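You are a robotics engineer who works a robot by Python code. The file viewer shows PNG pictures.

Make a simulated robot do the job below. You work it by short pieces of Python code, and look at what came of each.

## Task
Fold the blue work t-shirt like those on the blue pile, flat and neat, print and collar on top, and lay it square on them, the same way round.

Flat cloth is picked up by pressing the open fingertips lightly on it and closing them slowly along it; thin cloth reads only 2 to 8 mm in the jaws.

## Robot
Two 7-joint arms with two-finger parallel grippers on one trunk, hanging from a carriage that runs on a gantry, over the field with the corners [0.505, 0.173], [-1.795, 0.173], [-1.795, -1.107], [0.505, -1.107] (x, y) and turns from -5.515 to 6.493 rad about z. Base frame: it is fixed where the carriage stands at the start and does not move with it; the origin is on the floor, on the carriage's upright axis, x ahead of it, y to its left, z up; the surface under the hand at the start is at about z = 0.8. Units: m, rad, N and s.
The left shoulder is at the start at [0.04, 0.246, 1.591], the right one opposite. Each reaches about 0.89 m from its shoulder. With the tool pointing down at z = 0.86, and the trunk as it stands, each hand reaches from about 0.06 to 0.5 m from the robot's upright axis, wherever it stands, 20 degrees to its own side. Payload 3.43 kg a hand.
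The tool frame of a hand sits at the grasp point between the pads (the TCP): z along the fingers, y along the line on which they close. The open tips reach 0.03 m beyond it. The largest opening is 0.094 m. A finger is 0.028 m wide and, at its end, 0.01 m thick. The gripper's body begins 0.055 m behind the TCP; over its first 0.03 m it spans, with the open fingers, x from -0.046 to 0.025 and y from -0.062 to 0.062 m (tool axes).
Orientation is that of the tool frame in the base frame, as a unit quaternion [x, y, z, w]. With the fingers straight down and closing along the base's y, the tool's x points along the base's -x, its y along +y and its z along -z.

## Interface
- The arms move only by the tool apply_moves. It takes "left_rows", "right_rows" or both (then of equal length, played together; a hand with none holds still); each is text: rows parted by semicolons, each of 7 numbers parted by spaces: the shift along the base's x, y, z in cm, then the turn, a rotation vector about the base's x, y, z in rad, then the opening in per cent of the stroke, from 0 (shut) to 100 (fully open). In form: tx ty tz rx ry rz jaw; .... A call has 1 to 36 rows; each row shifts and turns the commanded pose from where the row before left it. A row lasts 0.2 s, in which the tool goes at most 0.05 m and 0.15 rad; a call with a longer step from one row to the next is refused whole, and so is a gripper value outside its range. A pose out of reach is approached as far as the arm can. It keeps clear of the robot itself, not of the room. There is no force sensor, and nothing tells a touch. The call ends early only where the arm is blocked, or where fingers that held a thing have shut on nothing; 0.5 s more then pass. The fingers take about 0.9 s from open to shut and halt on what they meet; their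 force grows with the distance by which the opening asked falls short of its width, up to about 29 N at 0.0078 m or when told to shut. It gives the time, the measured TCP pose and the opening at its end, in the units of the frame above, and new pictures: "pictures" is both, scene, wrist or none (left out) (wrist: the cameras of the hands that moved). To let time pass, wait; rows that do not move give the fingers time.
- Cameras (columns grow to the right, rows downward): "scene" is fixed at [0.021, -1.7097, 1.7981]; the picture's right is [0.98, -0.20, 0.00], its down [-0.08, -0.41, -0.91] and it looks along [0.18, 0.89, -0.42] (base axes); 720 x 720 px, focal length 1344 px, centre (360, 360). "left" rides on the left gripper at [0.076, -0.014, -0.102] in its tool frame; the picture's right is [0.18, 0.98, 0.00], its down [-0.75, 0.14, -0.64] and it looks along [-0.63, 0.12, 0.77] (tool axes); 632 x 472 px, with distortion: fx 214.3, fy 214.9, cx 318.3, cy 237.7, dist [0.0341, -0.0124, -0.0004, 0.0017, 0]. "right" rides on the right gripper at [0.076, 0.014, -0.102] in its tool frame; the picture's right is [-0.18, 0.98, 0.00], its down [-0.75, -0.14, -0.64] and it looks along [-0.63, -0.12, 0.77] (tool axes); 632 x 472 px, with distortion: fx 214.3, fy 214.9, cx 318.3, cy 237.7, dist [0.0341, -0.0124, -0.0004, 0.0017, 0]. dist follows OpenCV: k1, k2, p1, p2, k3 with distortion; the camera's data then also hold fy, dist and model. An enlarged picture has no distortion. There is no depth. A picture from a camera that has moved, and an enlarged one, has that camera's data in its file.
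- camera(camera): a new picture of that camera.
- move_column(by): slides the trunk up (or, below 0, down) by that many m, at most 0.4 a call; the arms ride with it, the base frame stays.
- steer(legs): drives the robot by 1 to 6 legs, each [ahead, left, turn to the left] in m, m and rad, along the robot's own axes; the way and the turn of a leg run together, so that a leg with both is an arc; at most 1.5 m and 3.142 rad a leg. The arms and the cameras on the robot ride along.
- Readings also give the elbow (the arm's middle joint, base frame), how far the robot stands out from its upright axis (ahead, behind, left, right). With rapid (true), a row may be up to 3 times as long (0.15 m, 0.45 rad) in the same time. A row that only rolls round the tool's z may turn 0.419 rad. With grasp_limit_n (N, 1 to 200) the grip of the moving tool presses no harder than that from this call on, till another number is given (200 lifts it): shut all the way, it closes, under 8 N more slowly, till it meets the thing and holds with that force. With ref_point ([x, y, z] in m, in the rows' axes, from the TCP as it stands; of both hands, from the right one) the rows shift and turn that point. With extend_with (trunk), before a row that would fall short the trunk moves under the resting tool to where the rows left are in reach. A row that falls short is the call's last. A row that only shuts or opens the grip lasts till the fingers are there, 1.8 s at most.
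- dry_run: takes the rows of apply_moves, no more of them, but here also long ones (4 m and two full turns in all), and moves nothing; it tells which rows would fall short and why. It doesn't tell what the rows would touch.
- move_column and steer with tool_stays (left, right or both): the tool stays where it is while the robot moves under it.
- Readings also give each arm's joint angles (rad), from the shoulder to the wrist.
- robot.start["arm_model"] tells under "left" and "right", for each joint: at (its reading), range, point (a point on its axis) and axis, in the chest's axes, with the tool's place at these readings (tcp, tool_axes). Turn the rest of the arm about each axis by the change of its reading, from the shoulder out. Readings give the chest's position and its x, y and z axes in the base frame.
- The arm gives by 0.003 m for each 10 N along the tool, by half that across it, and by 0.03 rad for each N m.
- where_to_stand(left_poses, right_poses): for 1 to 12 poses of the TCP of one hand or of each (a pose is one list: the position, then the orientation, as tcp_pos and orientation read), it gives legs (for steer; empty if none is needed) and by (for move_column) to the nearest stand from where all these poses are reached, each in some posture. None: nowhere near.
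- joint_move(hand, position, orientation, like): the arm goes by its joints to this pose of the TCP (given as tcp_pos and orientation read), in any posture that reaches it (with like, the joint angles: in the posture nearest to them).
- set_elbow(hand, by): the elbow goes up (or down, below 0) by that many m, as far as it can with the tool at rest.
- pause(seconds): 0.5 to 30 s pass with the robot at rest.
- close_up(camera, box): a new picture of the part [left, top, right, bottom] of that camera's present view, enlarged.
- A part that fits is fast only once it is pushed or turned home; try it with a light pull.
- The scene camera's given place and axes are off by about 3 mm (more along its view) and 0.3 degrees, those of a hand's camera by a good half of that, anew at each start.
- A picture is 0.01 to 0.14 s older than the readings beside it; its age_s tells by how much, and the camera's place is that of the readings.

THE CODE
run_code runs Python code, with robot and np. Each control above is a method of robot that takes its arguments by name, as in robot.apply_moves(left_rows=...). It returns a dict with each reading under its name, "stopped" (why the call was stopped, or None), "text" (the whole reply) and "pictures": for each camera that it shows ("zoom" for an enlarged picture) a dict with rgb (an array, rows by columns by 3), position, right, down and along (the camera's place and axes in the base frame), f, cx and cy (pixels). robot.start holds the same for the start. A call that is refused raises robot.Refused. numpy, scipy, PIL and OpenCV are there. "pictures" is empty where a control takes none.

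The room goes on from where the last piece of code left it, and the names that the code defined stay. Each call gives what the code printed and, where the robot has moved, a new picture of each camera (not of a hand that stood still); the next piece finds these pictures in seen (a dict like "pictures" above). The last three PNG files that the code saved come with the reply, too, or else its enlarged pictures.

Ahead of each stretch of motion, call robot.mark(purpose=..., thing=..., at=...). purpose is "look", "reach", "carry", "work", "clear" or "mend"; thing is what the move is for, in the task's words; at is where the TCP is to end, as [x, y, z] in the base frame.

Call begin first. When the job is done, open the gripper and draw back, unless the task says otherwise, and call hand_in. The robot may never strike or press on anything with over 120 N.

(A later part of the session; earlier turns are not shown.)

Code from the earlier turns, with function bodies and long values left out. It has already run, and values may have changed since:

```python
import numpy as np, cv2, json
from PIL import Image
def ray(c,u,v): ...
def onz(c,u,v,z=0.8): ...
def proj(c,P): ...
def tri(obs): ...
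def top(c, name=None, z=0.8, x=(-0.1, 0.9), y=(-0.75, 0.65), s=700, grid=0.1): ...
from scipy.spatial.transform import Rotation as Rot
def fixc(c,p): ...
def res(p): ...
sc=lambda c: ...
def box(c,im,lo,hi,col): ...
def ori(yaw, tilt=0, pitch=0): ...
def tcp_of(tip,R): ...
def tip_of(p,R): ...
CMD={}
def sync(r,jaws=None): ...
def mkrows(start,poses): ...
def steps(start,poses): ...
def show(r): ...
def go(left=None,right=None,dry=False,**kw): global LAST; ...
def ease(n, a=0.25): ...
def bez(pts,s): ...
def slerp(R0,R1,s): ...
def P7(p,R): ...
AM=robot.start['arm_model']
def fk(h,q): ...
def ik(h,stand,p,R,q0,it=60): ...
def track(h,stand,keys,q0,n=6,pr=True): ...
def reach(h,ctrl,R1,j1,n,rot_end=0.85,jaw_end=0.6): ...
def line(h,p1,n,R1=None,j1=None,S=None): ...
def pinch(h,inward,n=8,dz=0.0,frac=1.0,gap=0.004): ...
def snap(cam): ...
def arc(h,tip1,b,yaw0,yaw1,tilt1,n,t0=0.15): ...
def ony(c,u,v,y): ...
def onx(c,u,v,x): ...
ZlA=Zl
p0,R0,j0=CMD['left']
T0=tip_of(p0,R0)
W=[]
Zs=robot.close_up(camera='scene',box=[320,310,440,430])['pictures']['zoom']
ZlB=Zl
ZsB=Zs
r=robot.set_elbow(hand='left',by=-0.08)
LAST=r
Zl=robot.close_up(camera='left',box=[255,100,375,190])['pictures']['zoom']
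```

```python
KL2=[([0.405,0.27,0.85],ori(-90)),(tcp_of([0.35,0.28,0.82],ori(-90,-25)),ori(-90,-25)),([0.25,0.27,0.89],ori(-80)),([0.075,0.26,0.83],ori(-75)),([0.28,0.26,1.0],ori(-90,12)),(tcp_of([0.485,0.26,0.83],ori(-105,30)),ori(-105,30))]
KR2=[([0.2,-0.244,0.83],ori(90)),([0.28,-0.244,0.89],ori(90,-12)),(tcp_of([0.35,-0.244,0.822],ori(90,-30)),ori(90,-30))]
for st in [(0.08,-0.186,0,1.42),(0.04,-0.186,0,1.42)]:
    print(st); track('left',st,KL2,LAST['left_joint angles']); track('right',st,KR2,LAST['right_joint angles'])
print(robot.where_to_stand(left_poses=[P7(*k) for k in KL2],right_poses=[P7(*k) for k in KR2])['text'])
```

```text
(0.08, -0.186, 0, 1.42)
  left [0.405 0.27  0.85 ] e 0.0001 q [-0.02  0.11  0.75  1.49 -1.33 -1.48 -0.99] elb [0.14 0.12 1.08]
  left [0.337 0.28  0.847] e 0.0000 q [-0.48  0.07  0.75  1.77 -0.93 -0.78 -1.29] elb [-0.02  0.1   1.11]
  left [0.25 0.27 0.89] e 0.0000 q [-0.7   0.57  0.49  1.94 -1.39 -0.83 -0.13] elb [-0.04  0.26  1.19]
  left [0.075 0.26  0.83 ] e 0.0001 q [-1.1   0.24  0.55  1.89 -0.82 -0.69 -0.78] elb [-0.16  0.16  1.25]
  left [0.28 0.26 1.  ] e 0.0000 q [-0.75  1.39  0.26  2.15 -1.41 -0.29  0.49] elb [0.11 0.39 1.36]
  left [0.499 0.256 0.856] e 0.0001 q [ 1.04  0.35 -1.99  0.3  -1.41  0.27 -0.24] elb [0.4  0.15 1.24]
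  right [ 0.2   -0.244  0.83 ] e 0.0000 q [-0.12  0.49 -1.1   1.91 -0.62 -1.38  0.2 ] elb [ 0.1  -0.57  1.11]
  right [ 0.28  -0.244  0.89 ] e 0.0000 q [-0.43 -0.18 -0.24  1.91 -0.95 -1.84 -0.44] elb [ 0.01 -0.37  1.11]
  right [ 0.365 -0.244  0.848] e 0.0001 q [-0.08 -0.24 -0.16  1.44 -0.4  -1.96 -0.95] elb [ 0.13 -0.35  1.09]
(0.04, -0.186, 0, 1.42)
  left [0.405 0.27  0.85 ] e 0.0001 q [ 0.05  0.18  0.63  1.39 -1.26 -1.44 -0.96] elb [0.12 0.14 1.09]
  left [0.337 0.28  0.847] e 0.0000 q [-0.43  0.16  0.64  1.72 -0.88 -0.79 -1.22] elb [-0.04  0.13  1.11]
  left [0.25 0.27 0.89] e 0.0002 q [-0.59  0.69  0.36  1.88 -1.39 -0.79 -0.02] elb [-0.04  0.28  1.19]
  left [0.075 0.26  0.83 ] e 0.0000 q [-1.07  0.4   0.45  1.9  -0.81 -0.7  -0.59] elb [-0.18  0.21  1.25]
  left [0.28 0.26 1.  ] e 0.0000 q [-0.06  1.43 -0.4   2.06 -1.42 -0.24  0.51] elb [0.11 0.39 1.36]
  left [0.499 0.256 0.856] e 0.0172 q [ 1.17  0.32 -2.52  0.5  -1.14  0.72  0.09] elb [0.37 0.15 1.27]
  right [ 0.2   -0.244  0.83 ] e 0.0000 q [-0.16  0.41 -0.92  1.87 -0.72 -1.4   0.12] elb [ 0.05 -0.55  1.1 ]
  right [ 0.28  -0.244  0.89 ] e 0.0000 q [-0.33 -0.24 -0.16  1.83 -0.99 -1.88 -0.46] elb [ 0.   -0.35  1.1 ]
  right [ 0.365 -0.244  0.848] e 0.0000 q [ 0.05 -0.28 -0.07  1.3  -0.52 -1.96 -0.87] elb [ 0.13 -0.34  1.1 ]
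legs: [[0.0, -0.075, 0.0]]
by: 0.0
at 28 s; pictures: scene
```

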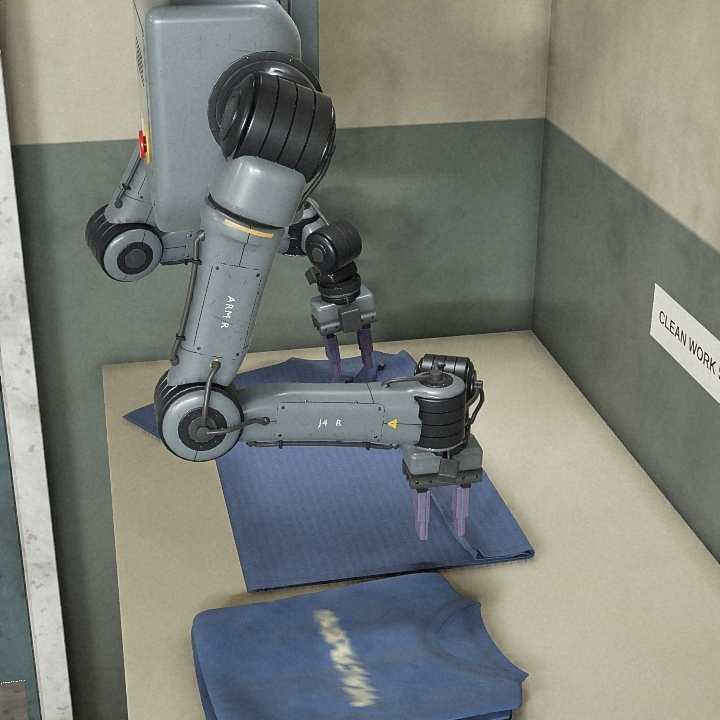

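```python
def ikn(h,stand,p,R,q0,it=40,gain=0.15):
    x,y,th,z=stand; B=Rot.from_euler('z',th).as_matrix()
    pl=B.T@(np.asarray(p)-[x,y,z]); Rl=B.T@R.as_matrix()
    rg=np.array(AM[h]['range']); lo=rg[:,0]+0.05; hi=rg[:,1]-0.05; q=np.array(q0,float)
    pref=np.array([0,0.15,0,0,0,0,0]); w=np.array([0.1,1,0.6,0,0.4,0,0])
    for k in range(it):
        P,Q,pts,axs=fk(h,q)
        e=np.r_[pl-P,0.3*Rot.from_matrix(Rl@Q.T).as_rotvec()]
        J=np.vstack([np.cross(axs,P-pts).T,0.3*axs.T]); act=np.ones(7)
        g=-(q-pref)*w*(gain if k<it-10 else 0)
        for _ in range(3):
            Jw=J*act; Ji=Jw.T@np.linalg.inv(Jw@Jw.T+2e-5*np.eye(6)); dq=Ji@e+(np.diag(act)-Ji@Jw)@(g*act)
            hit=((dq<0)&(q<=lo+1e-6))|((dq>0)&(q>=hi-1e-6))
            if not hit.any(): break
            act[hit]=0
        dq*=min(1,0.2/max(1e-9,abs(dq).max())); q=np.clip(q+dq,lo,hi)
    P,Q,pts,axs=fk(h,q)
    return q,np.linalg.norm(e),pts@B.T+[x,y,z]
def trackn(h,stand,keys,q0,n=4):
    q=np.array(q0); x,y,th,z=stand; B=Rot.from_euler('z',th)
    P,Q,_,_=fk(h,q); p0=B.apply(P)+[x,y,z]; R0=B*Rot.from_matrix(Q)
    for p,R in keys:
        p=np.asarray(p,float); worst=0
        for s in np.arange(1,n+1)/n:
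            q,e,pts=ikn(h,stand,p0+(p-p0)*s,slerp(R0,R,s),q); worst=max(worst,e)
        print(' ',h[0],p.round(2),'e %.3f'%worst,'q',q.round(2),'elb',pts[3].round(2))
        p0,R0=p,R
    return q
KL2=[([0.405,0.27,0.85],ori(-90)),([0.06,0.268,0.83],ori(-90)),([0.28,0.268,1.0],ori(-90)),([0.495,0.268,0.85],ori(-90))]
KR2=[([0.5,-0.244,0.84],ori(90)),([0.2,-0.244,0.83],ori(90)),([0.28,-0.244,0.89],ori(90,-10)),(tcp_of([0.35,-0.244,0.822],ori(90,-20)),ori(90,-20))]
for st in [(0.0,-0.186,0,1.42),(0.08,-0.25,0.45,1.42),(0.12,-0.27,0.6,1.42),(0.05,-0.22,0.3,1.42)]:
    print(st); trackn('left',st,KL2,LAST['left_joint angles']); trackn('right',st,KR2,LAST['right_joint angles'])
```

```text
(0.0, -0.186, 0, 1.42)
  l [0.4  0.27 0.85] e 0.000 q [ 0.08  0.04  0.51  1.44  0.08 -1.53 -2.16] elb [0.09 0.09 1.09]
  l [0.06 0.27 0.83] e 0.000 q [-0.86  0.18  0.66  1.86 -1.04 -0.87 -1.02] elb [-0.19  0.14  1.19]
  l [0.28 0.27 1.  ] e 0.000 q [-0.44  1.25  0.13  2.05 -1.42 -0.4   0.36] elb [0.02 0.38 1.31]
  l [0.5  0.27 0.85] e 0.000 q [ 0.39  0.4   0.19  0.9  -1.   -1.23 -0.94] elb [0.19 0.2  1.15]
  r [ 0.5  -0.24  0.84] e 0.000 q [ 0.33 -0.12 -0.37  1.08 -0.09 -1.43 -1.1 ] elb [ 0.18 -0.38  1.11]
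  r [ 0.2  -0.24  0.83] e 0.000 q [-0.27  0.32 -0.81  1.85 -0.11 -1.44 -0.61] elb [-0.03 -0.52  1.1 ]
  r [ 0.28 -0.24  0.89] e 0.000 q [-0.22 -0.02 -0.46  1.83 -0.17 -1.8  -0.95] elb [-0.01 -0.41  1.08]
  r [ 0.36 -0.24  0.85] e 0.000 q [ 0.06 -0.16 -0.31  1.38 -0.07 -1.82 -1.16] elb [ 0.09 -0.37  1.09]
(0.08, -0.25, 0.45, 1.42)
  l [0.4  0.27 0.85] e 0.000 q [ 0.29  0.05  0.16  1.18 -0.04 -1.48 -2.15] elb [0.11 0.07 1.11]
  l [0.06 0.27 0.83] e 0.000 q [-0.19 -0.25  0.92  1.78 -0.01 -1.47 -2.95] elb [-0.   -0.08  1.09]
  l [0.28 0.27 1.  ] e 0.000 q [ 0.03  0.01  0.35  1.92 -0.   -1.96 -2.37] elb [0.04 0.02 1.08]
  l [0.5  0.27 0.85] e 0.000 q [ 0.6   0.04  0.06  0.72 -0.02 -1.32 -2.07] elb [0.2  0.1  1.16]
  r [ 0.5  -0.24  0.84] e 0.000 q [-0.12  0.03 -0.19  1.64 -0.05 -1.52 -0.88] elb [ 0.21 -0.46  1.08]
  r [ 0.2  -0.24  0.83] e 0.000 q [-0.18  0.48 -1.18  1.92 -0.02 -1.41  0.13] elb [ 0.24 -0.59  1.11]
  r [ 0.28 -0.24  0.89] e 0.000 q [-0.53  0.08 -0.43  2.07 -0.21 -1.66 -0.49] elb [ 0.1  -0.53  1.11]
  r [ 0.36 -0.24  0.85] e 0.000 q [-0.33 -0.14 -0.17  1.79  0.04 -1.77 -1.02] elb [ 0.13 -0.44  1.09]
(0.12, -0.27, 0.6, 1.42)
  l [0.4  0.27 0.85] e 0.000 q [ 0.35  0.04  0.07  1.1  -0.07 -1.45 -2.18] elb [0.13 0.05 1.11]
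  l [0.06 0.27 0.83] e 0.000 q [-0.15 -0.15  0.82  1.7  -0.05 -1.48 -2.95] elb [ 0.01 -0.09  1.08]
  l [0.28 0.27 1.  ] e 0.000 q [ 0.08  0.09  0.18  1.85  0.19 -1.95 -2.54] elb [0.04 0.02 1.09]
  l [0.5  0.27 0.85] e 0.000 q [ 0.68 -0.01 -0.02  0.59 -0.03 -1.27 -2.12] elb [0.21 0.09 1.18]
  r [ 0.5  -0.24  0.84] e 0.000 q [-0.28  0.05 -0.17  1.79 -0.03 -1.5  -0.76] elb [ 0.25 -0.5   1.09]
  r [ 0.2  -0.24  0.83] e 0.000 q [-0.09  0.47 -1.36  1.9  -0.06 -1.42  0.47] elb [ 0.35 -0.57  1.1 ]
  r [ 0.28 -0.24  0.89] e 0.000 q [-0.6   0.15 -0.49  2.1  -0.27 -1.59 -0.2 ] elb [ 0.17 -0.57  1.13]
  r [ 0.36 -0.24  0.85] e 0.000 q [-0.47 -0.16 -0.15  1.89  0.05 -1.7  -0.93] elb [ 0.16 -0.47  1.11]
(0.05, -0.22, 0.3, 1.42)
  l [0.4  0.27 0.85] e 0.000 q [ 0.2   0.05  0.25  1.3  -0.01 -1.5  -2.12] elb [0.1  0.08 1.1 ]
  l [0.06 0.27 0.83] e 0.000 q [-0.22 -0.35  1.08  1.85 -0.27 -1.44 -2.72] elb [-0.01 -0.08  1.1 ]
  l [0.28 0.27 1.  ] e 0.002 q [-0.07  0.    0.41  2.02  0.07 -1.96 -2.34] elb [0.02 0.04 1.08]
  l [0.5  0.27 0.85] e 0.000 q [ 0.48  0.08  0.15  0.9   0.   -1.39 -2.04] elb [0.18 0.11 1.14]
  r [ 0.5  -0.24  0.84] e 0.000 q [ 0.01  0.   -0.22  1.5  -0.06 -1.51 -0.99] elb [ 0.19 -0.43  1.08]
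  r [ 0.2  -0.24  0.83] e 0.000 q [-0.28  0.47 -1.01  1.94 -0.01 -1.4  -0.19] elb [ 0.13 -0.59  1.11]
  r [ 0.28 -0.24  0.89] e 0.000 q [-0.46  0.05 -0.4   2.02 -0.17 -1.72 -0.71] elb [ 0.04 -0.48  1.1 ]
  r [ 0.36 -0.24  0.85] e 0.000 q [-0.21 -0.12 -0.19  1.69  0.02 -1.81 -1.1 ] elb [ 0.11 -0.41  1.09]
at 28 s; pictures: none, as the robot has not moved
```

```python
def leg_to(x,y,th):
    c=np.array(LAST['chest position'][:2]); ax=np.array(LAST['chest axes']); h=np.arctan2(ax[0][1],ax[0][0])
    hh=LAST['robot x, y, heading'][2]; h=hh+((h-hh+np.pi)%(2*np.pi)-np.pi)
    d=np.array([x,y])-c; d=np.array([[np.cos(h),np.sin(h)],[-np.sin(h),np.cos(h)]])@d; t=th-h
    if abs(t)>1e-3:
        V=np.array([[np.sin(t),-(1-np.cos(t))],[1-np.cos(t),np.sin(t)]])/t; d=np.linalg.solve(V,d)
    return [float(d[0]),float(d[1]),float(t)]
lg=leg_to(0.09,-0.25,0.45); print(lg)
robot.mark(purpose='reach',thing='stand for smoothing the far flap and folding the near side of the blue t-shirt',at=[0.405,0.27,0.85])
r=robot.steer(legs=[lg],tool_stays='both'); show(r); LAST=r; sync(r); print(r['chest axes'])
```

```text
[-0.13039838317474295, -0.1561751930022273, 0.4500999999996668]
stopped: None clock 33.2
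left [0.4094 0.2352 0.8941] err mm [0.1 0.5 0.3] rot err 0.008 open 0.0431 elbow [0.094, 0.096, 1.106] q [0.255, 0.171, 0.183, 1.339, -1.225, -1.363, -0.883]
right [ 0.4353 -0.2429  0.8749] err mm [ 0.3  1.1 -0.1] rot err 0.004 open 0.0396 elbow [0.184, -0.468, 1.084] q [-0.239, -0.016, -0.101, 1.836, -0.909, -1.621, -0.12]
robot [0.0887, -0.2513, 0.446] chest [0.0898, -0.2495, 1.4203] out [0.54, 0.09, 0.43, 0.3]
[[0.9011, 0.4335, 0.0001], [-0.4335, 0.9011, 0.0], [-0.0001, 0.0, 1.0]]
at 33 s; pictures: scene
```

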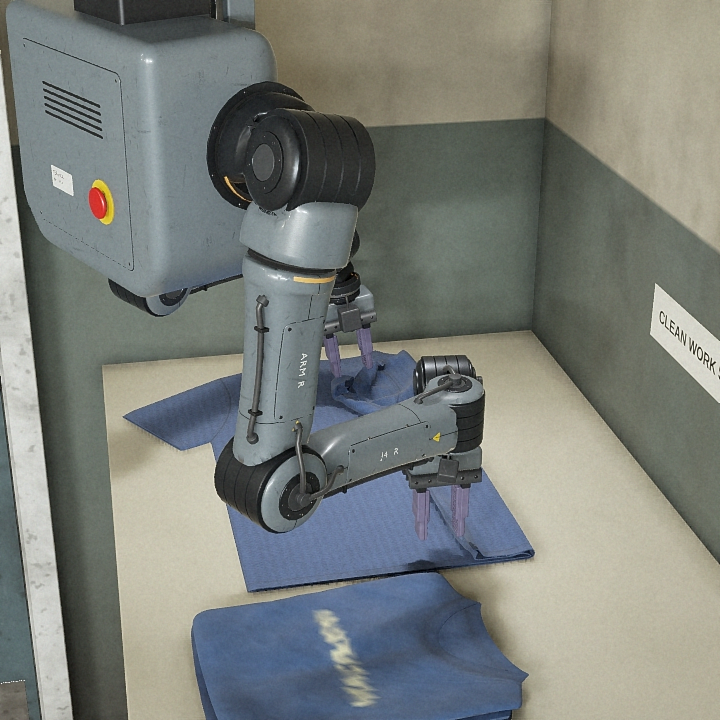

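```python
Zs=robot.close_up(camera='scene',box=[310,325,430,445])['pictures']['zoom']
im=Zs['rgb'].copy()
for P in ([0.421,0.266,0.838],[0.391,0.296,0.813],[0.474,0.321,0.832],[0.378,0.27,0.818],[0.428,0.27,0.818]):
    u,v=proj(sc(Zs),P); cv2.circle(im,(int(u),int(v)),4,(255,0,0),1)
Image.fromarray(im).save('a.png')
```

```text
at 33 s; pictures: a.png
```

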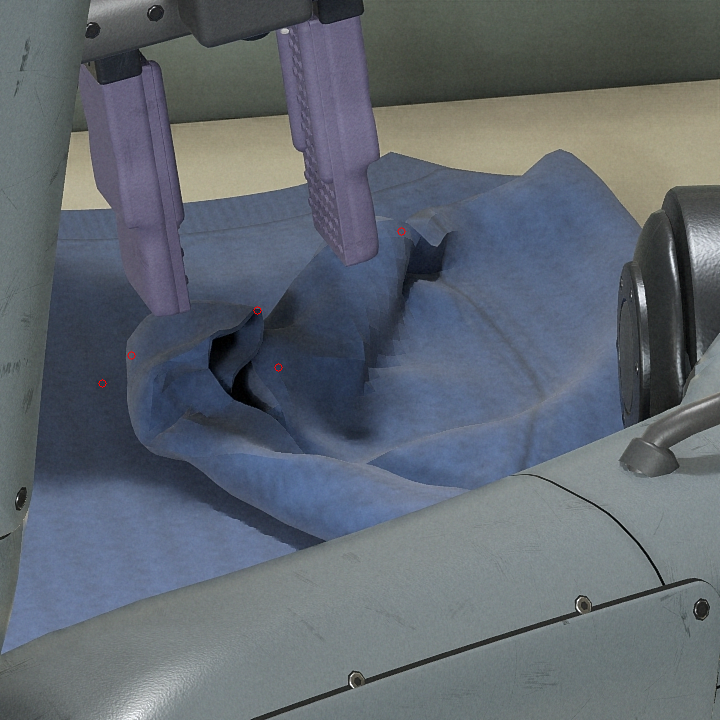

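```python
robot.mark(purpose='mend',thing='curled far sleeve tip and flap edge of the blue t-shirt',at=[0.378,0.268,0.852])
CMD['left']=(CMD['left'][0],CMD['left'][1],46); CMD['right']=(CMD['right'][0],CMD['right'][1],43)
WL=reach('left',[[0.404,0.268,0.895],[0.404,0.268,0.88],[0.404,0.268,0.852]],ori(-90),56,7,rot_end=0.7)
WR=reach('right',[[0.48,-0.240,0.88],[0.48,-0.240,0.865],[0.48,-0.240,0.8435]],ori(90),43,7)
n=8
for i in range(n):
    s=(i+1)/n
    WL.append((np.array([0.404-0.027*s,0.268,0.852]),ori(-90),max(0,56*(1-(i+1)/6))))
for s in ease(n):
    WR.append((np.array([0.48-0.062*s,-0.240,0.8435-0.003*s]),ori(90),43))
r=go(WL,WR,dry=True)
if 'every row' in r['text']:
    r=go(WL,WR,pictures='none')
    Zs=robot.close_up(camera='scene',box=[300,325,420,445])['pictures']['zoom']
    Zl=robot.close_up(camera='left',box=[220,60,460,260])['pictures']['zoom']
    Zs2=robot.close_up(camera='scene',box=[400,470,550,620])['pictures']['zoom']
```

```text
[(np.float64(0.0119), 0.043), (np.float64(0.0159), 0.001)]
every row is in reach
stopped: None clock 37.3
left [0.378  0.2683 0.8523] err mm [1.  0.3 0.3] rot err 0.003 open 0.0029 elbow [0.094, 0.132, 1.121] q [0.312, 0.278, 0.091, 1.122, -1.159, -1.312, -1.049]
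right [ 0.4183 -0.2399  0.8402] err mm [ 0.3  0.1 -0.3] rot err 0.004 open 0.0396 elbow [0.207, -0.505, 1.085] q [-0.223, 0.127, -0.269, 1.759, -0.803, -1.487, -0.031]
robot [0.0887, -0.2513, 0.446] chest [0.0898, -0.2495, 1.4203] out [0.54, 0.09, 0.46, 0.34]
at 38 s; pictures: scene, right, left, 080_zoom.png, 081_zoom.png, 082_zoom.png
```

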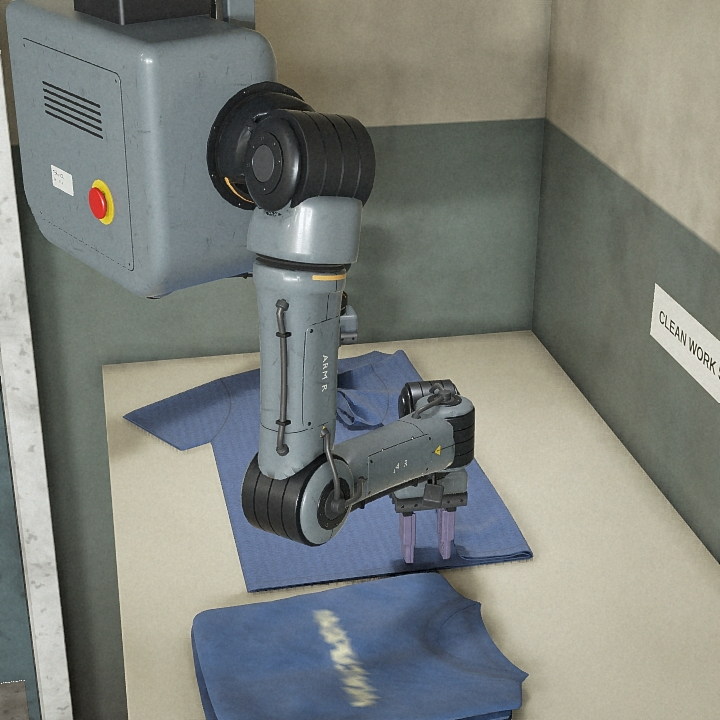

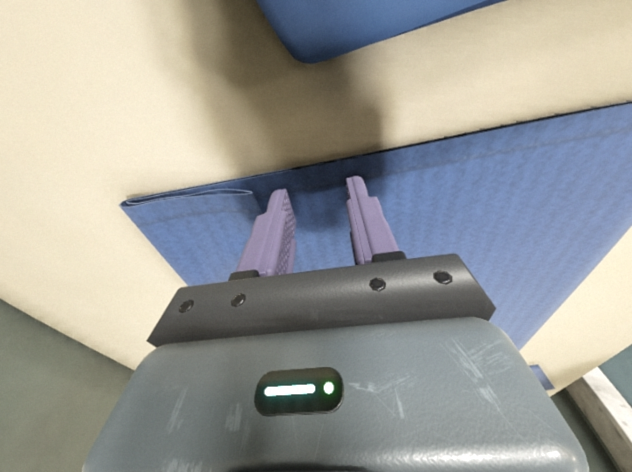

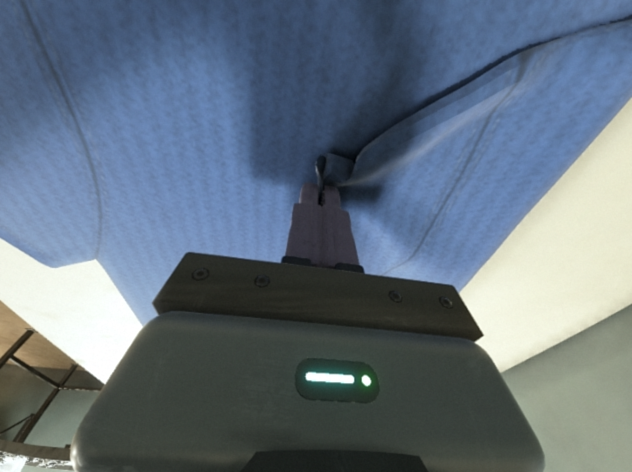

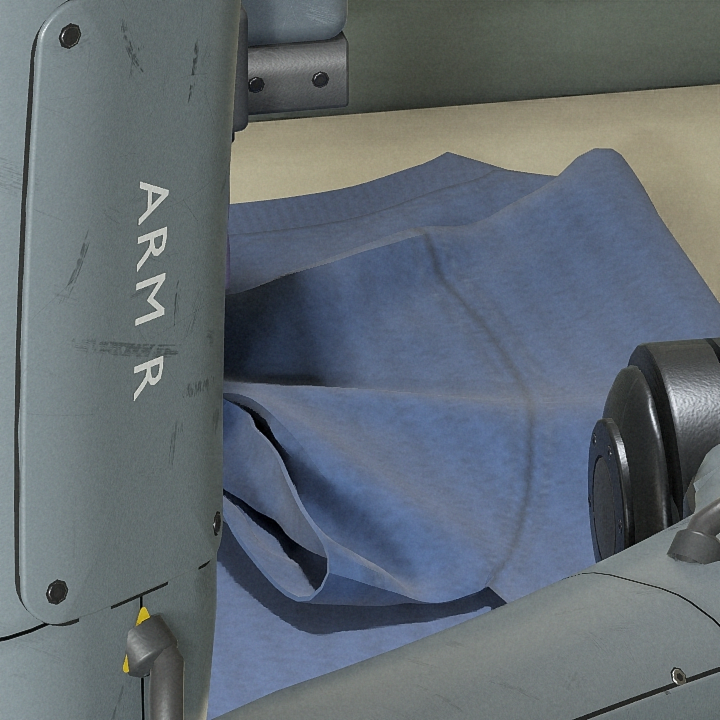

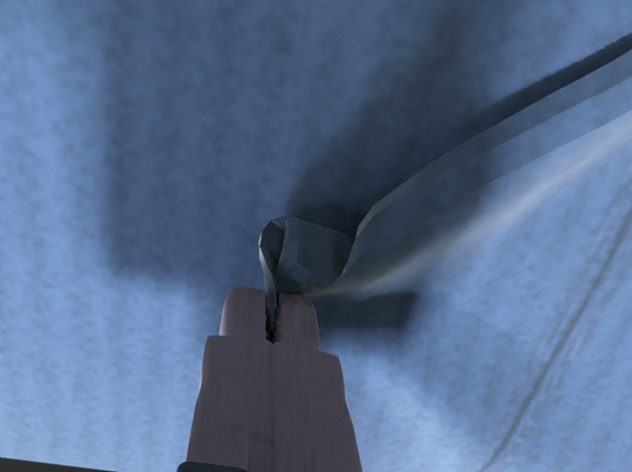

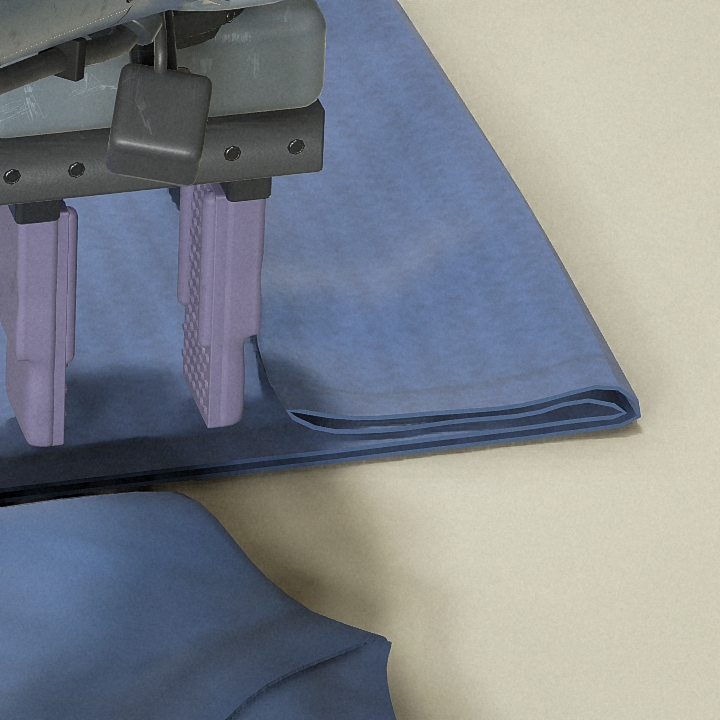

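```python
robot.mark(purpose='clear',thing='let go of the far sleeve tip and stroke it flat',at=[0.29,0.27,0.846])
WL=[];WR=[]
for i,(x,z,j) in enumerate([(0.376,0.850,12),(0.372,0.847,24),(0.365,0.845,36),(0.355,0.8445,43),(0.34,0.844,43),(0.322,0.844,43),(0.303,0.844,43),(0.285,0.845,43)]):
    WL.append((np.array([x,0.269,z]),ori(-90),j))
r=go(WL,None,pictures='none')
Zl=robot.close_up(camera='left',box=[280,40,600,280])['pictures']['zoom']
top(sc(snap('scene')),'t2.png',z=0.802,x=(0,0.65),y=(-0.35,0.5),s=1100,grid=0.05)
top(snap('left'),'t1.png',z=0.803,x=(0,0.65),y=(0.05,0.5),s=1300,grid=0.05)
top(snap('right'),'t3.png',z=0.802,x=(0.1,0.65),y=(-0.4,-0.05),s=1500,grid=0.05)
```

```text
stopped: None clock 39.6
left [0.285  0.2689 0.8455] err mm [ 0.  -0.1  0.5] rot err 0.003 open 0.0407 elbow [0.024, 0.111, 1.102] q [0.086, 0.297, 0.265, 1.347, -1.347, -1.299, -0.979]
right [ 0.418  -0.2401  0.8401] err mm [ 0.  -0.1 -0.4] rot err 0.004 open 0.0396 elbow [0.207, -0.505, 1.085] q [-0.223, 0.126, -0.269, 1.761, -0.803, -1.487, -0.031]
robot [0.0887, -0.2513, 0.446] chest [0.0897, -0.2496, 1.4202] out [0.46, 0.09, 0.51, 0.34]
at 40 s; pictures: scene, left, t2.png, t1.png, t3.png
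```

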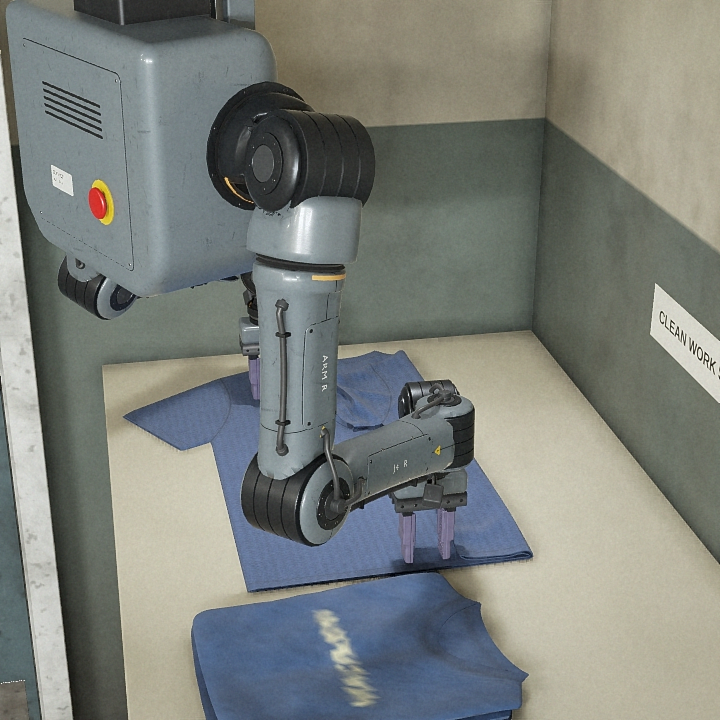

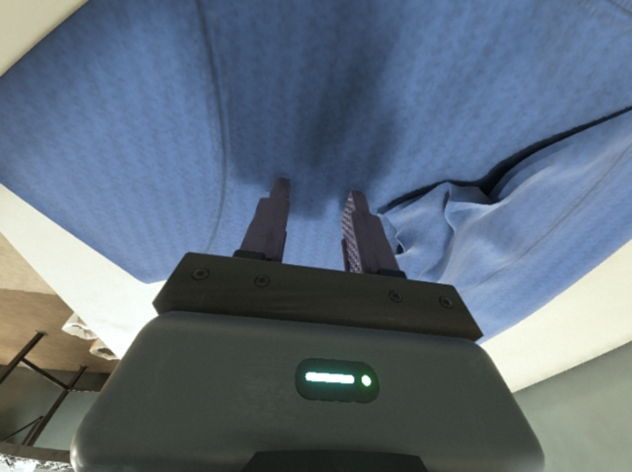

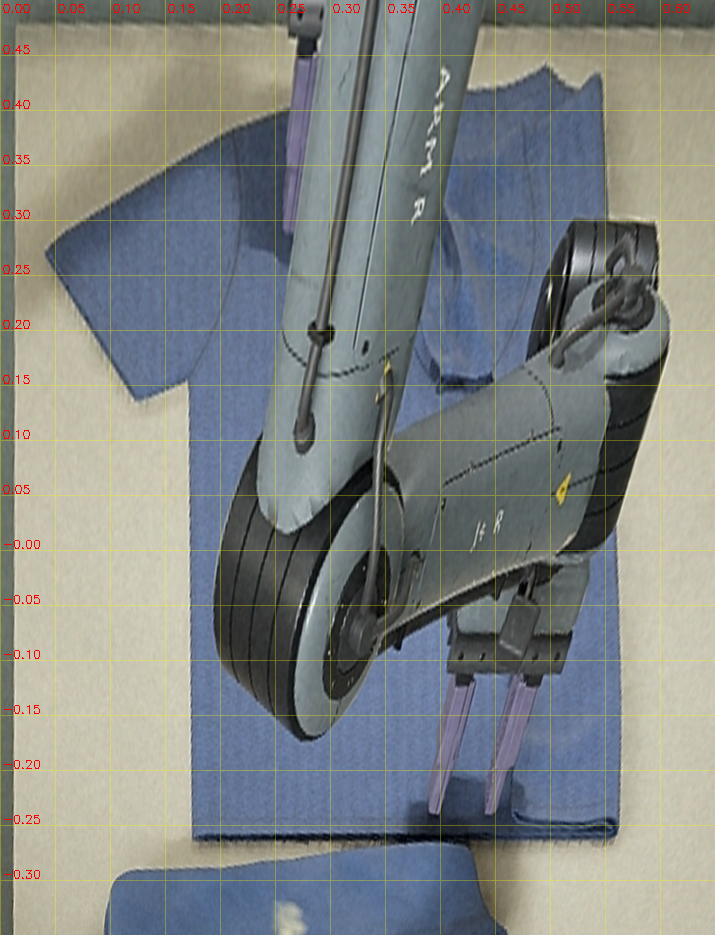

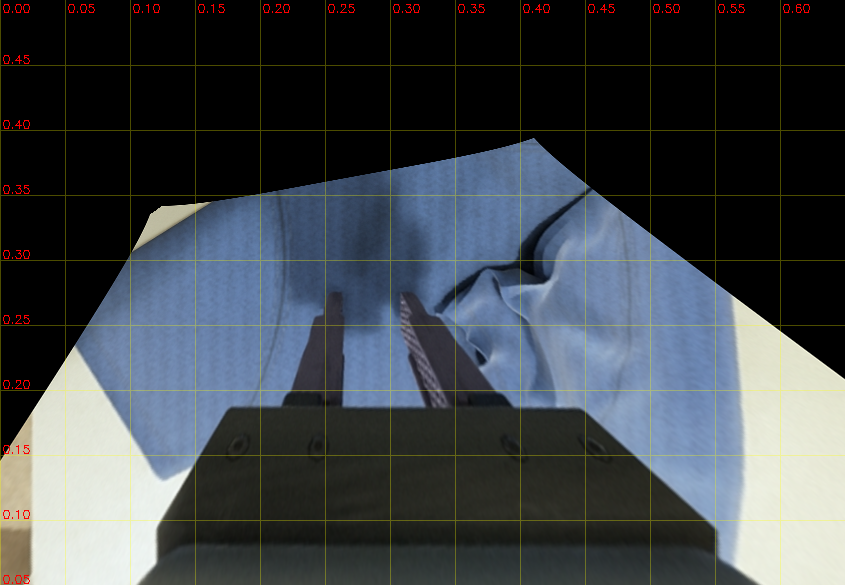

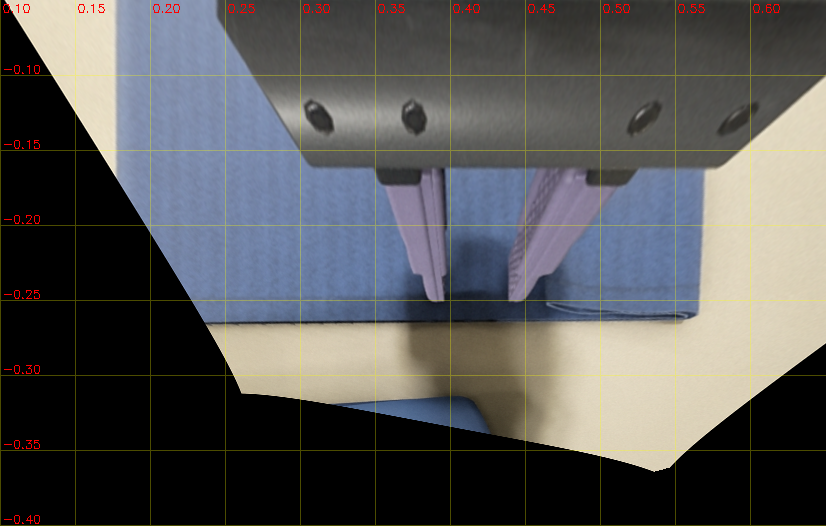

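```python
Image.fromarray(Zl['rgb']).save('a.png')
A_L=reach('left',[[0.24,0.269,0.865],[0.071,0.266,0.885],[0.071,0.266,0.85]],ori(-90),43,10)
A_R=reach('right',[[0.38,-0.242,0.865],[0.199,-0.244,0.885],[0.199,-0.244,0.85]],ori(90),43,10)
save=dict(CMD)
CMD['left']=(np.array([0.087,0.266,0.8325]),ori(-90),0); CMD['right']=(np.array([0.215,-0.244,0.8325]),ori(90),0)
N_L=arc('left',[0.475,0.266,0.822],0.16,-90,-90,0,20); N_R=arc('right',[0.345,-0.244,0.82],0.045,90,90,-20,20)
stL,stR=CMD['left'],CMD['right']; CMD.update(save)
r=go(A_L+[stL]+N_L,A_R+[stR]+N_R,dry=True)
```

```text
[(np.float64(0.0371), 0), (np.float64(0.0385), 0.025)]
left hand would fall short: row 15, 16, 17, 18, 19, 20 (row 15: the arm would meet the robot's body; short by 0.023 m and 0.0 rad; another posture of the arm reaches the last pose; with extend_with the robot looks for a place from which the rows are in reach)
at 40 s; pictures: scene, a.png
```

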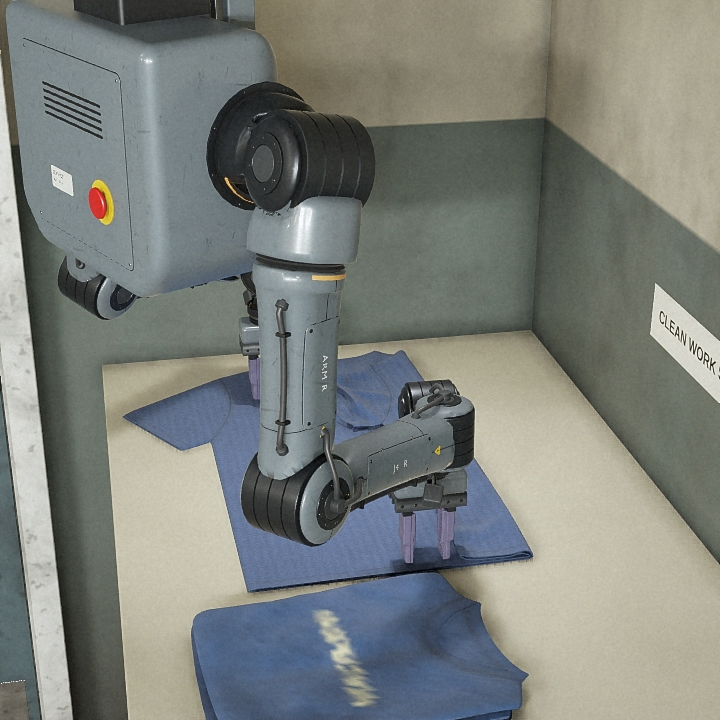

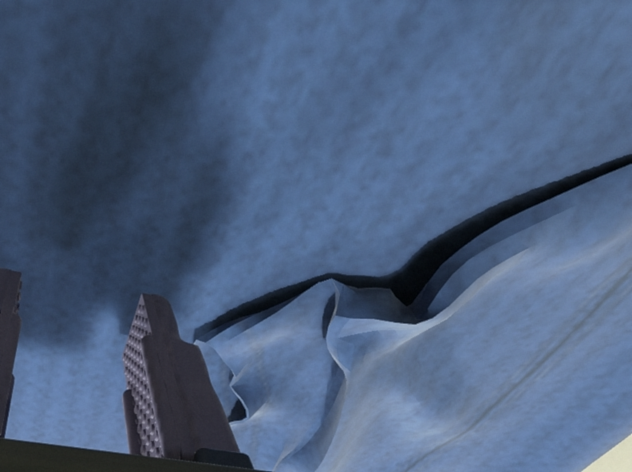

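```python
def foldpath(st,tip1,ctrl,n,yaw0,yaw1,tilt=lambda s:0,pitch=lambda s:0):
    p0,R0,j0=st; T0=tip_of(p0,R0); out=[]
    for s in ease(n,0.2):
        T=bez([T0]+list(ctrl)+[tip1],s); R=ori(yaw0+(yaw1-yaw0)*s,tilt(s),pitch(s)); out.append((tcp_of(T,R),R,j0))
    return out
def dry(L,R):
    a={}
    if L: a['left_rows']=mkrows(CMD['left'],L)
    if R: a['right_rows']=mkrows(CMD['right'],R)
    return robot.dry_run(**a)['text']
print(ori(-90,0,15).as_matrix()[:,2].round(2),ori(-90,15,0).as_matrix()[:,2].round(2))
for name,c1,c2,tl,pt in [('flat',[0.17,0.266,0.96],[0.42,0.266,0.99],0,0),('flatter',[0.21,0.266,0.93],[0.42,0.266,0.97],0,0),
   ('pitch+',[0.14,0.266,1.0],[0.44,0.266,1.0],0,12),('pitch-',[0.14,0.266,1.0],[0.44,0.266,1.0],0,-12),('tilt+',[0.14,0.266,1.0],[0.44,0.266,1.0],20,0),('tilt-',[0.14,0.266,1.0],[0.44,0.266,1.0],-15,0)]:
    N=foldpath(stL,[0.475,0.266,0.822],[c1,c2],20,-90,-90,tilt=lambda s:tl*min(1,4*s,2*(1-s)),pitch=lambda s:pt*min(1,4*s,2*(1-s)))
    print(name,dry(A_L+[stL]+N,A_R+[stR]+N_R)[:200])
```

```text
[-0.    0.26 -0.97] [-0.26 -0.   -0.97]
flat every row is in reach
flatter every row is in reach
pitch+ every row is in reach
pitch- left hand would fall short: row 15, 16, 17, 18, 19, 20 (row 15: the arm would meet the robot's body; short by 0.027 m and 0.035 rad; another posture of the arm reaches the last pose; with extend_with 
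tilt+ left hand would fall short: row 17, 18, 19, 20, 21 (row 17: joint 6 at its end (1 is at the shoulder); short by 0.006 m and 0.017 rad; another posture of the arm reaches the last pose; with extend_wit
tilt- left hand would fall short: row 14, 15, 16, 17, 18, 19 (row 14: the arm would meet the robot's body; short by 0.008 m and 0.017 rad; another posture of the arm reaches the last pose; with extend_with
at 40 s; pictures: scene
```

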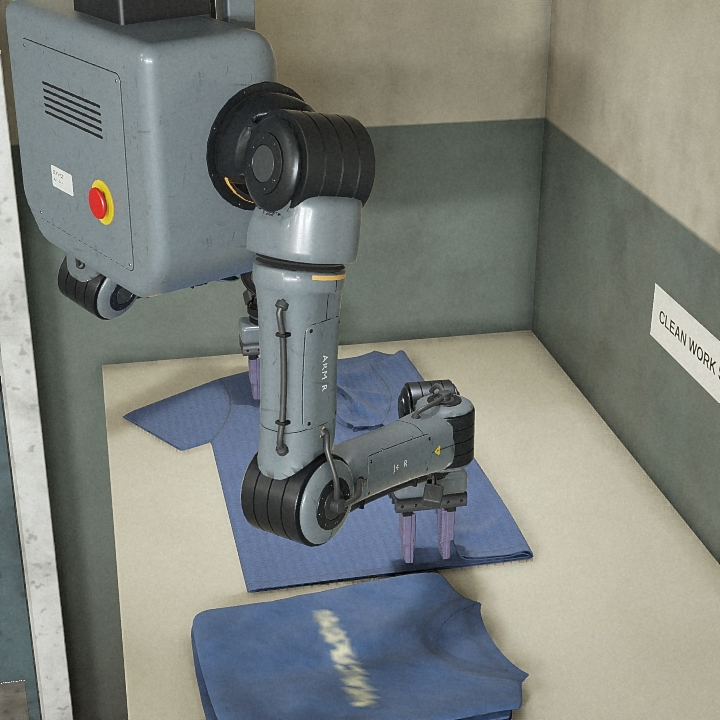

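```python
robot.mark(purpose='reach',thing='near sleeve tip and near hem corner of the blue t-shirt',at=[0.071,0.266,0.83])
A_L=reach('left',[[0.23,0.269,0.865],[0.071,0.266,0.895],[0.071,0.266,0.839]],ori(-90),43,10)+[(np.array([0.071,0.266,z]),ori(-90),43) for z in(0.833,0.8297)]
A_R=reach('right',[[0.37,-0.242,0.865],[0.2,-0.245,0.895],[0.2,-0.245,0.839]],ori(90),43,10)+[(np.array([0.2,-0.245,z]),ori(90),43) for z in(0.833,0.8297)]
t=dry(A_L,A_R);print(t)
if 'every row' in t:
    r=go(A_L,A_R,pictures='none')
    Zr=robot.close_up(camera='right',box=[260,140,380,230])['pictures']['zoom']
    Zl=robot.close_up(camera='left',box=[255,140,375,230])['pictures']['zoom']
    Zs=robot.close_up(camera='scene',box=[280,320,460,500])['pictures']['zoom']
```

```text
every row is in reach
stopped: None clock 42.2
left [0.0719 0.2664 0.8323] err mm [0.9 0.4 2.6] rot err 0.002 open 0.0407 elbow [-0.034, -0.037, 1.086] q [-0.227, -0.079, 0.983, 1.691, -1.108, -1.407, -1.895]
right [ 0.2001 -0.2448  0.8322] err mm [0.1 0.2 2.5] rot err 0.004 open 0.0396 elbow [0.277, -0.58, 1.108] q [-0.082, 0.489, -1.22, 1.911, -0.503, -1.405, 0.635]
robot [0.0887, -0.2514, 0.446] chest [0.0898, -0.2494, 1.4208] out [0.27, 0.09, 0.57, 0.45]
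at 42 s; pictures: scene, right, left, 101_zoom.png, 102_zoom.png, 103_zoom.png
```

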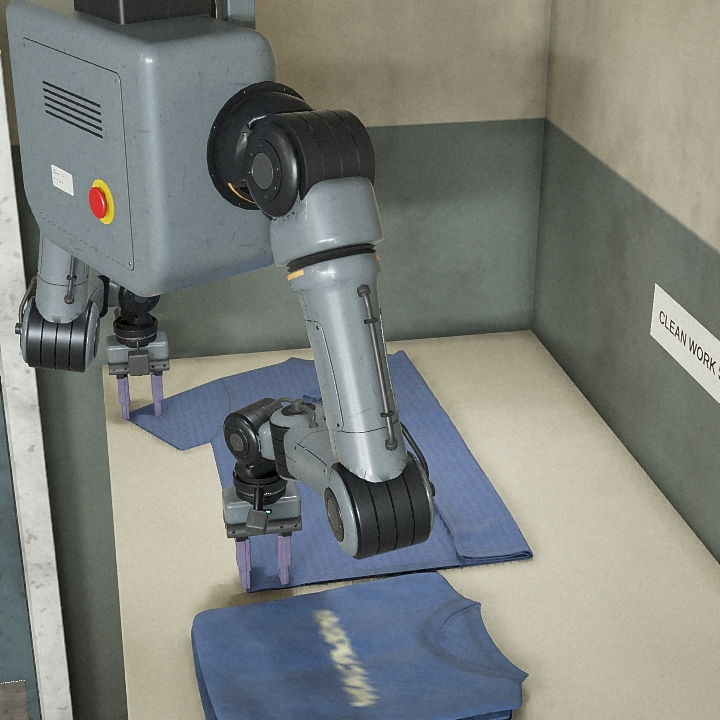

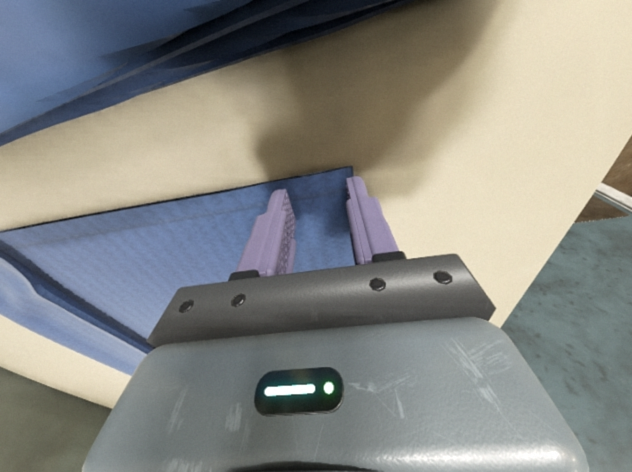

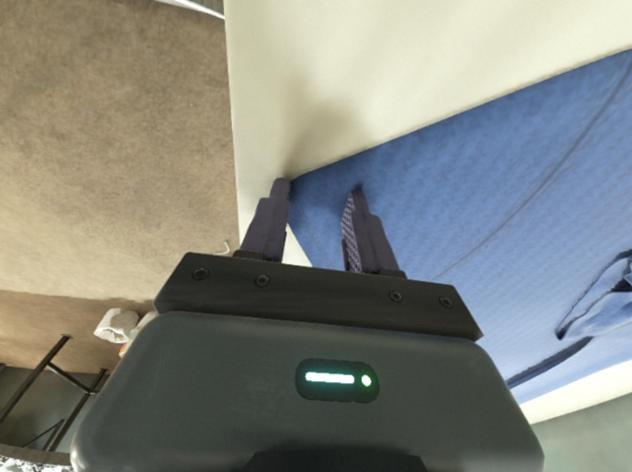

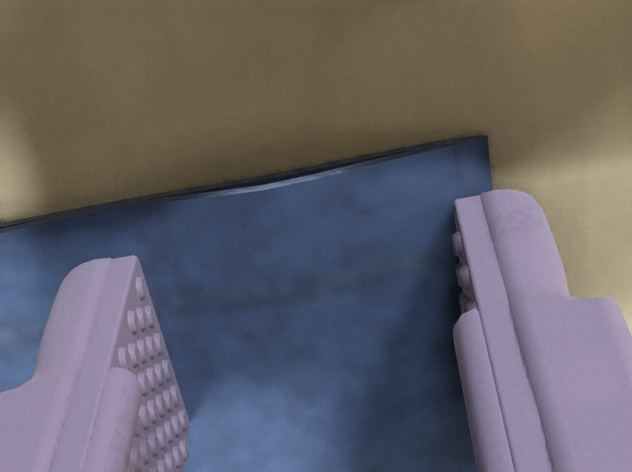

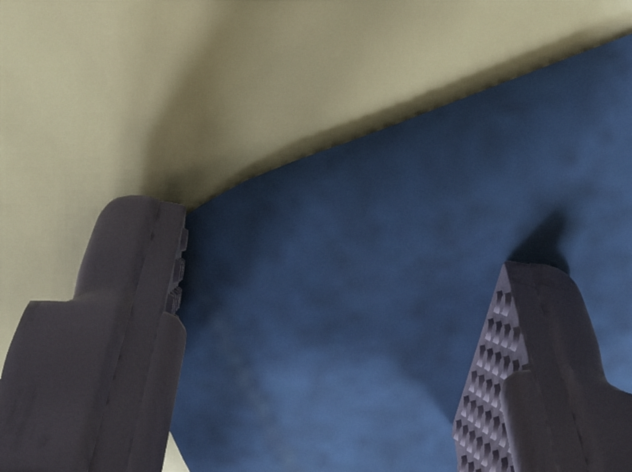

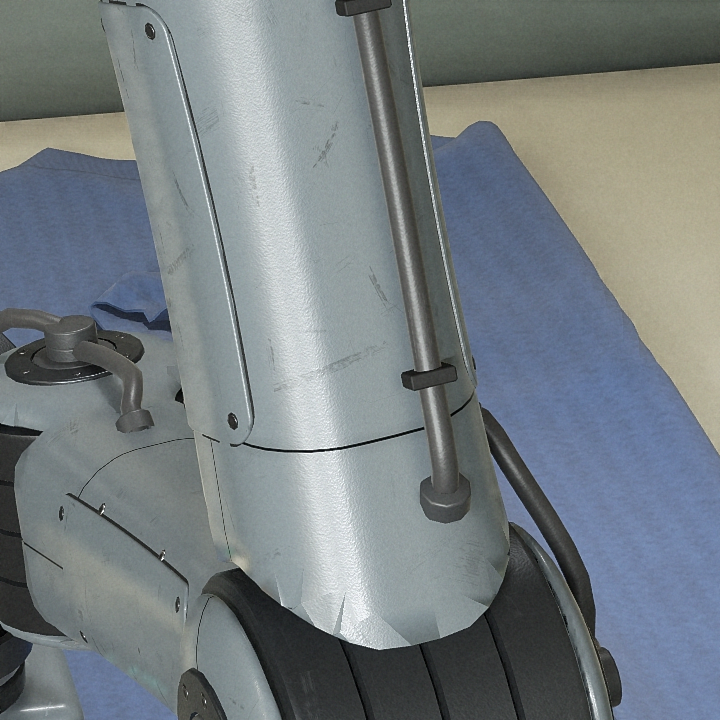

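```python
def pinch(h,inward,n=8,dz=0.0,frac=1.0,gap=0.005,hold=2):
    p0,R0,j0=CMD[h]; u=np.array(inward,float); u/=np.linalg.norm(u); out=[]
    w0=j0/100*0.094; tot=(w0-gap)/2*frac
    for i in range(n+hold):
        j=max(0,j0*(1-(i+1)/n)); s=min(1,(i+1.3)/(n-0.5))
        out.append((p0+u*tot*s+[0,0,dz*min(1,(i+1)/2)],R0,j))
    return out
r=go(pinch('left',[1,0,0]),pinch('right',[1,0,0]),pictures='none')
Zr=robot.close_up(camera='right',box=[260,140,380,230])['pictures']['zoom']
Zl=robot.close_up(camera='left',box=[255,140,375,230])['pictures']['zoom']
Zs=robot.close_up(camera='scene',box=[205,500,325,620])['pictures']['zoom']
```

```text
stopped: None clock 49.1
left [0.088  0.2676 0.8324] err mm [-0.7  1.6  2.7] rot err 0.008 open 0.0051 elbow [-0.034, -0.033, 1.085] q [-0.227, -0.065, 0.922, 1.688, -1.07, -1.415, -1.873]
right [ 0.2158 -0.2437  0.8323] err mm [-1.9  1.3  2.6] rot err 0.005 open 0.0062 elbow [0.267, -0.584, 1.108] q [-0.124, 0.482, -1.121, 1.913, -0.55, -1.396, 0.595]
robot [0.0887, -0.2513, 0.446] chest [0.0893, -0.2491, 1.4203] out [0.28, 0.09, 0.57, 0.45]
at 49 s; pictures: scene, right, left, 106_zoom.png, 107_zoom.png, 108_zoom.png
```

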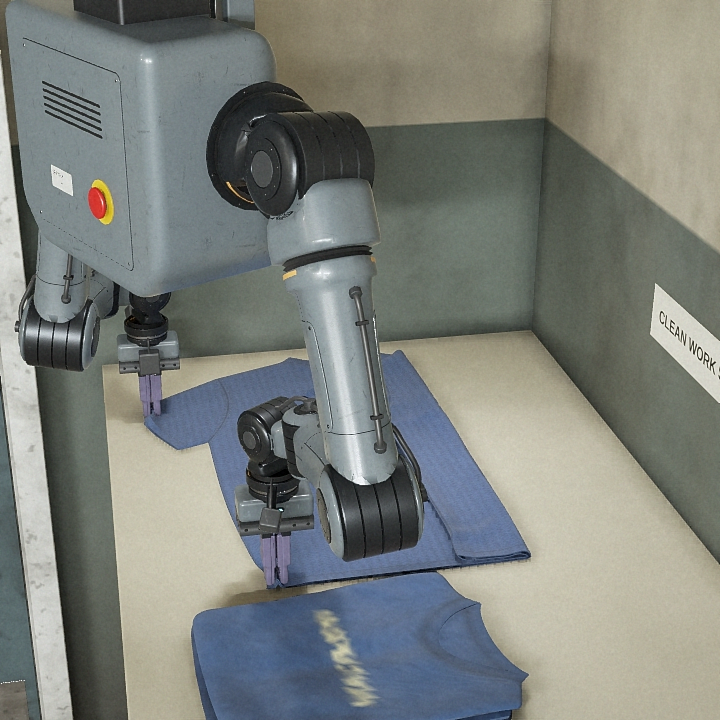

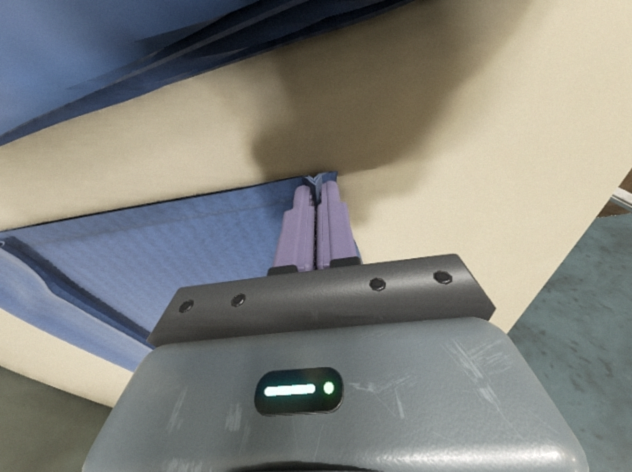

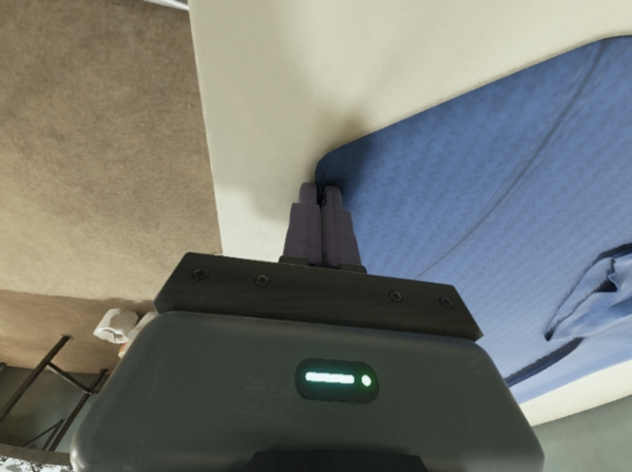

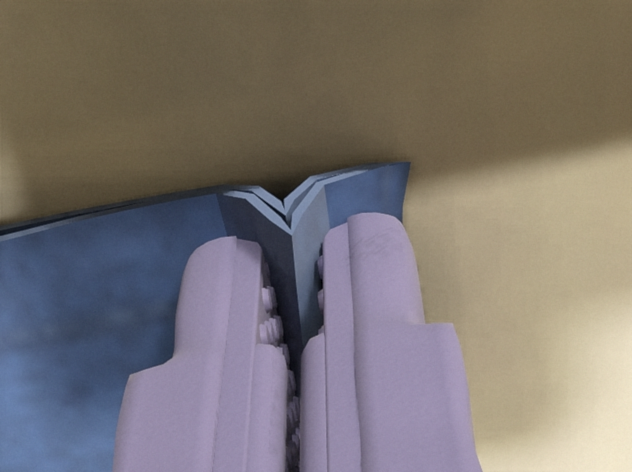

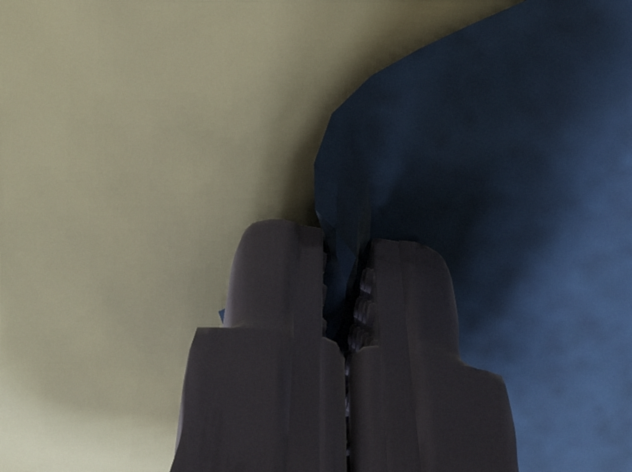

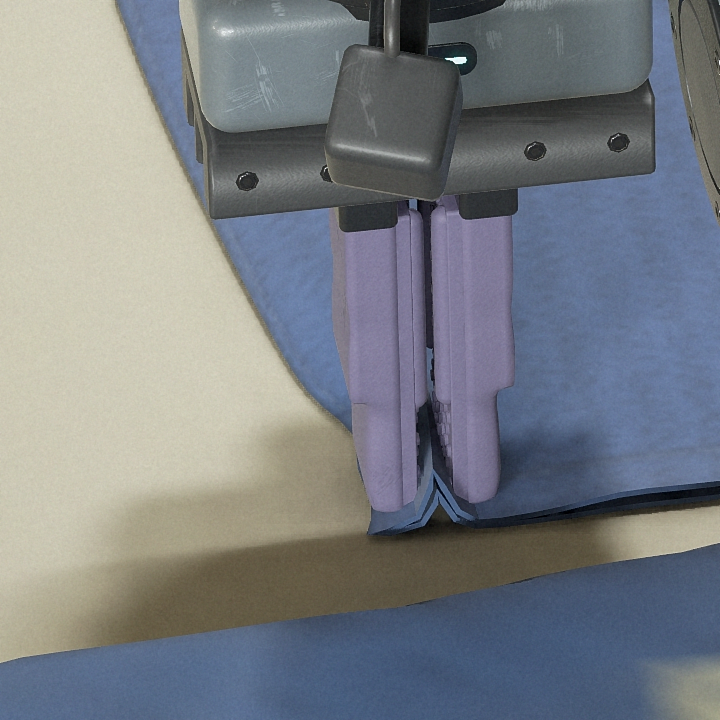

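```python
top(sc(snap('scene')),'t2.png',z=0.803,x=(0,0.65),y=(-0.35,0.5),s=1150,grid=0.05)
Z8b=robot.close_up(camera='scene',box=[270,300,420,450])['pictures']['zoom']; Image.fromarray(Z8b['rgb']).save('a.png')
Z9b=robot.close_up(camera='scene',box=[430,480,550,600])['pictures']['zoom']; Image.fromarray(Z9b['rgb']).save('b.png')
```

```text
at 49 s; pictures: t2.png, a.png, b.png
```

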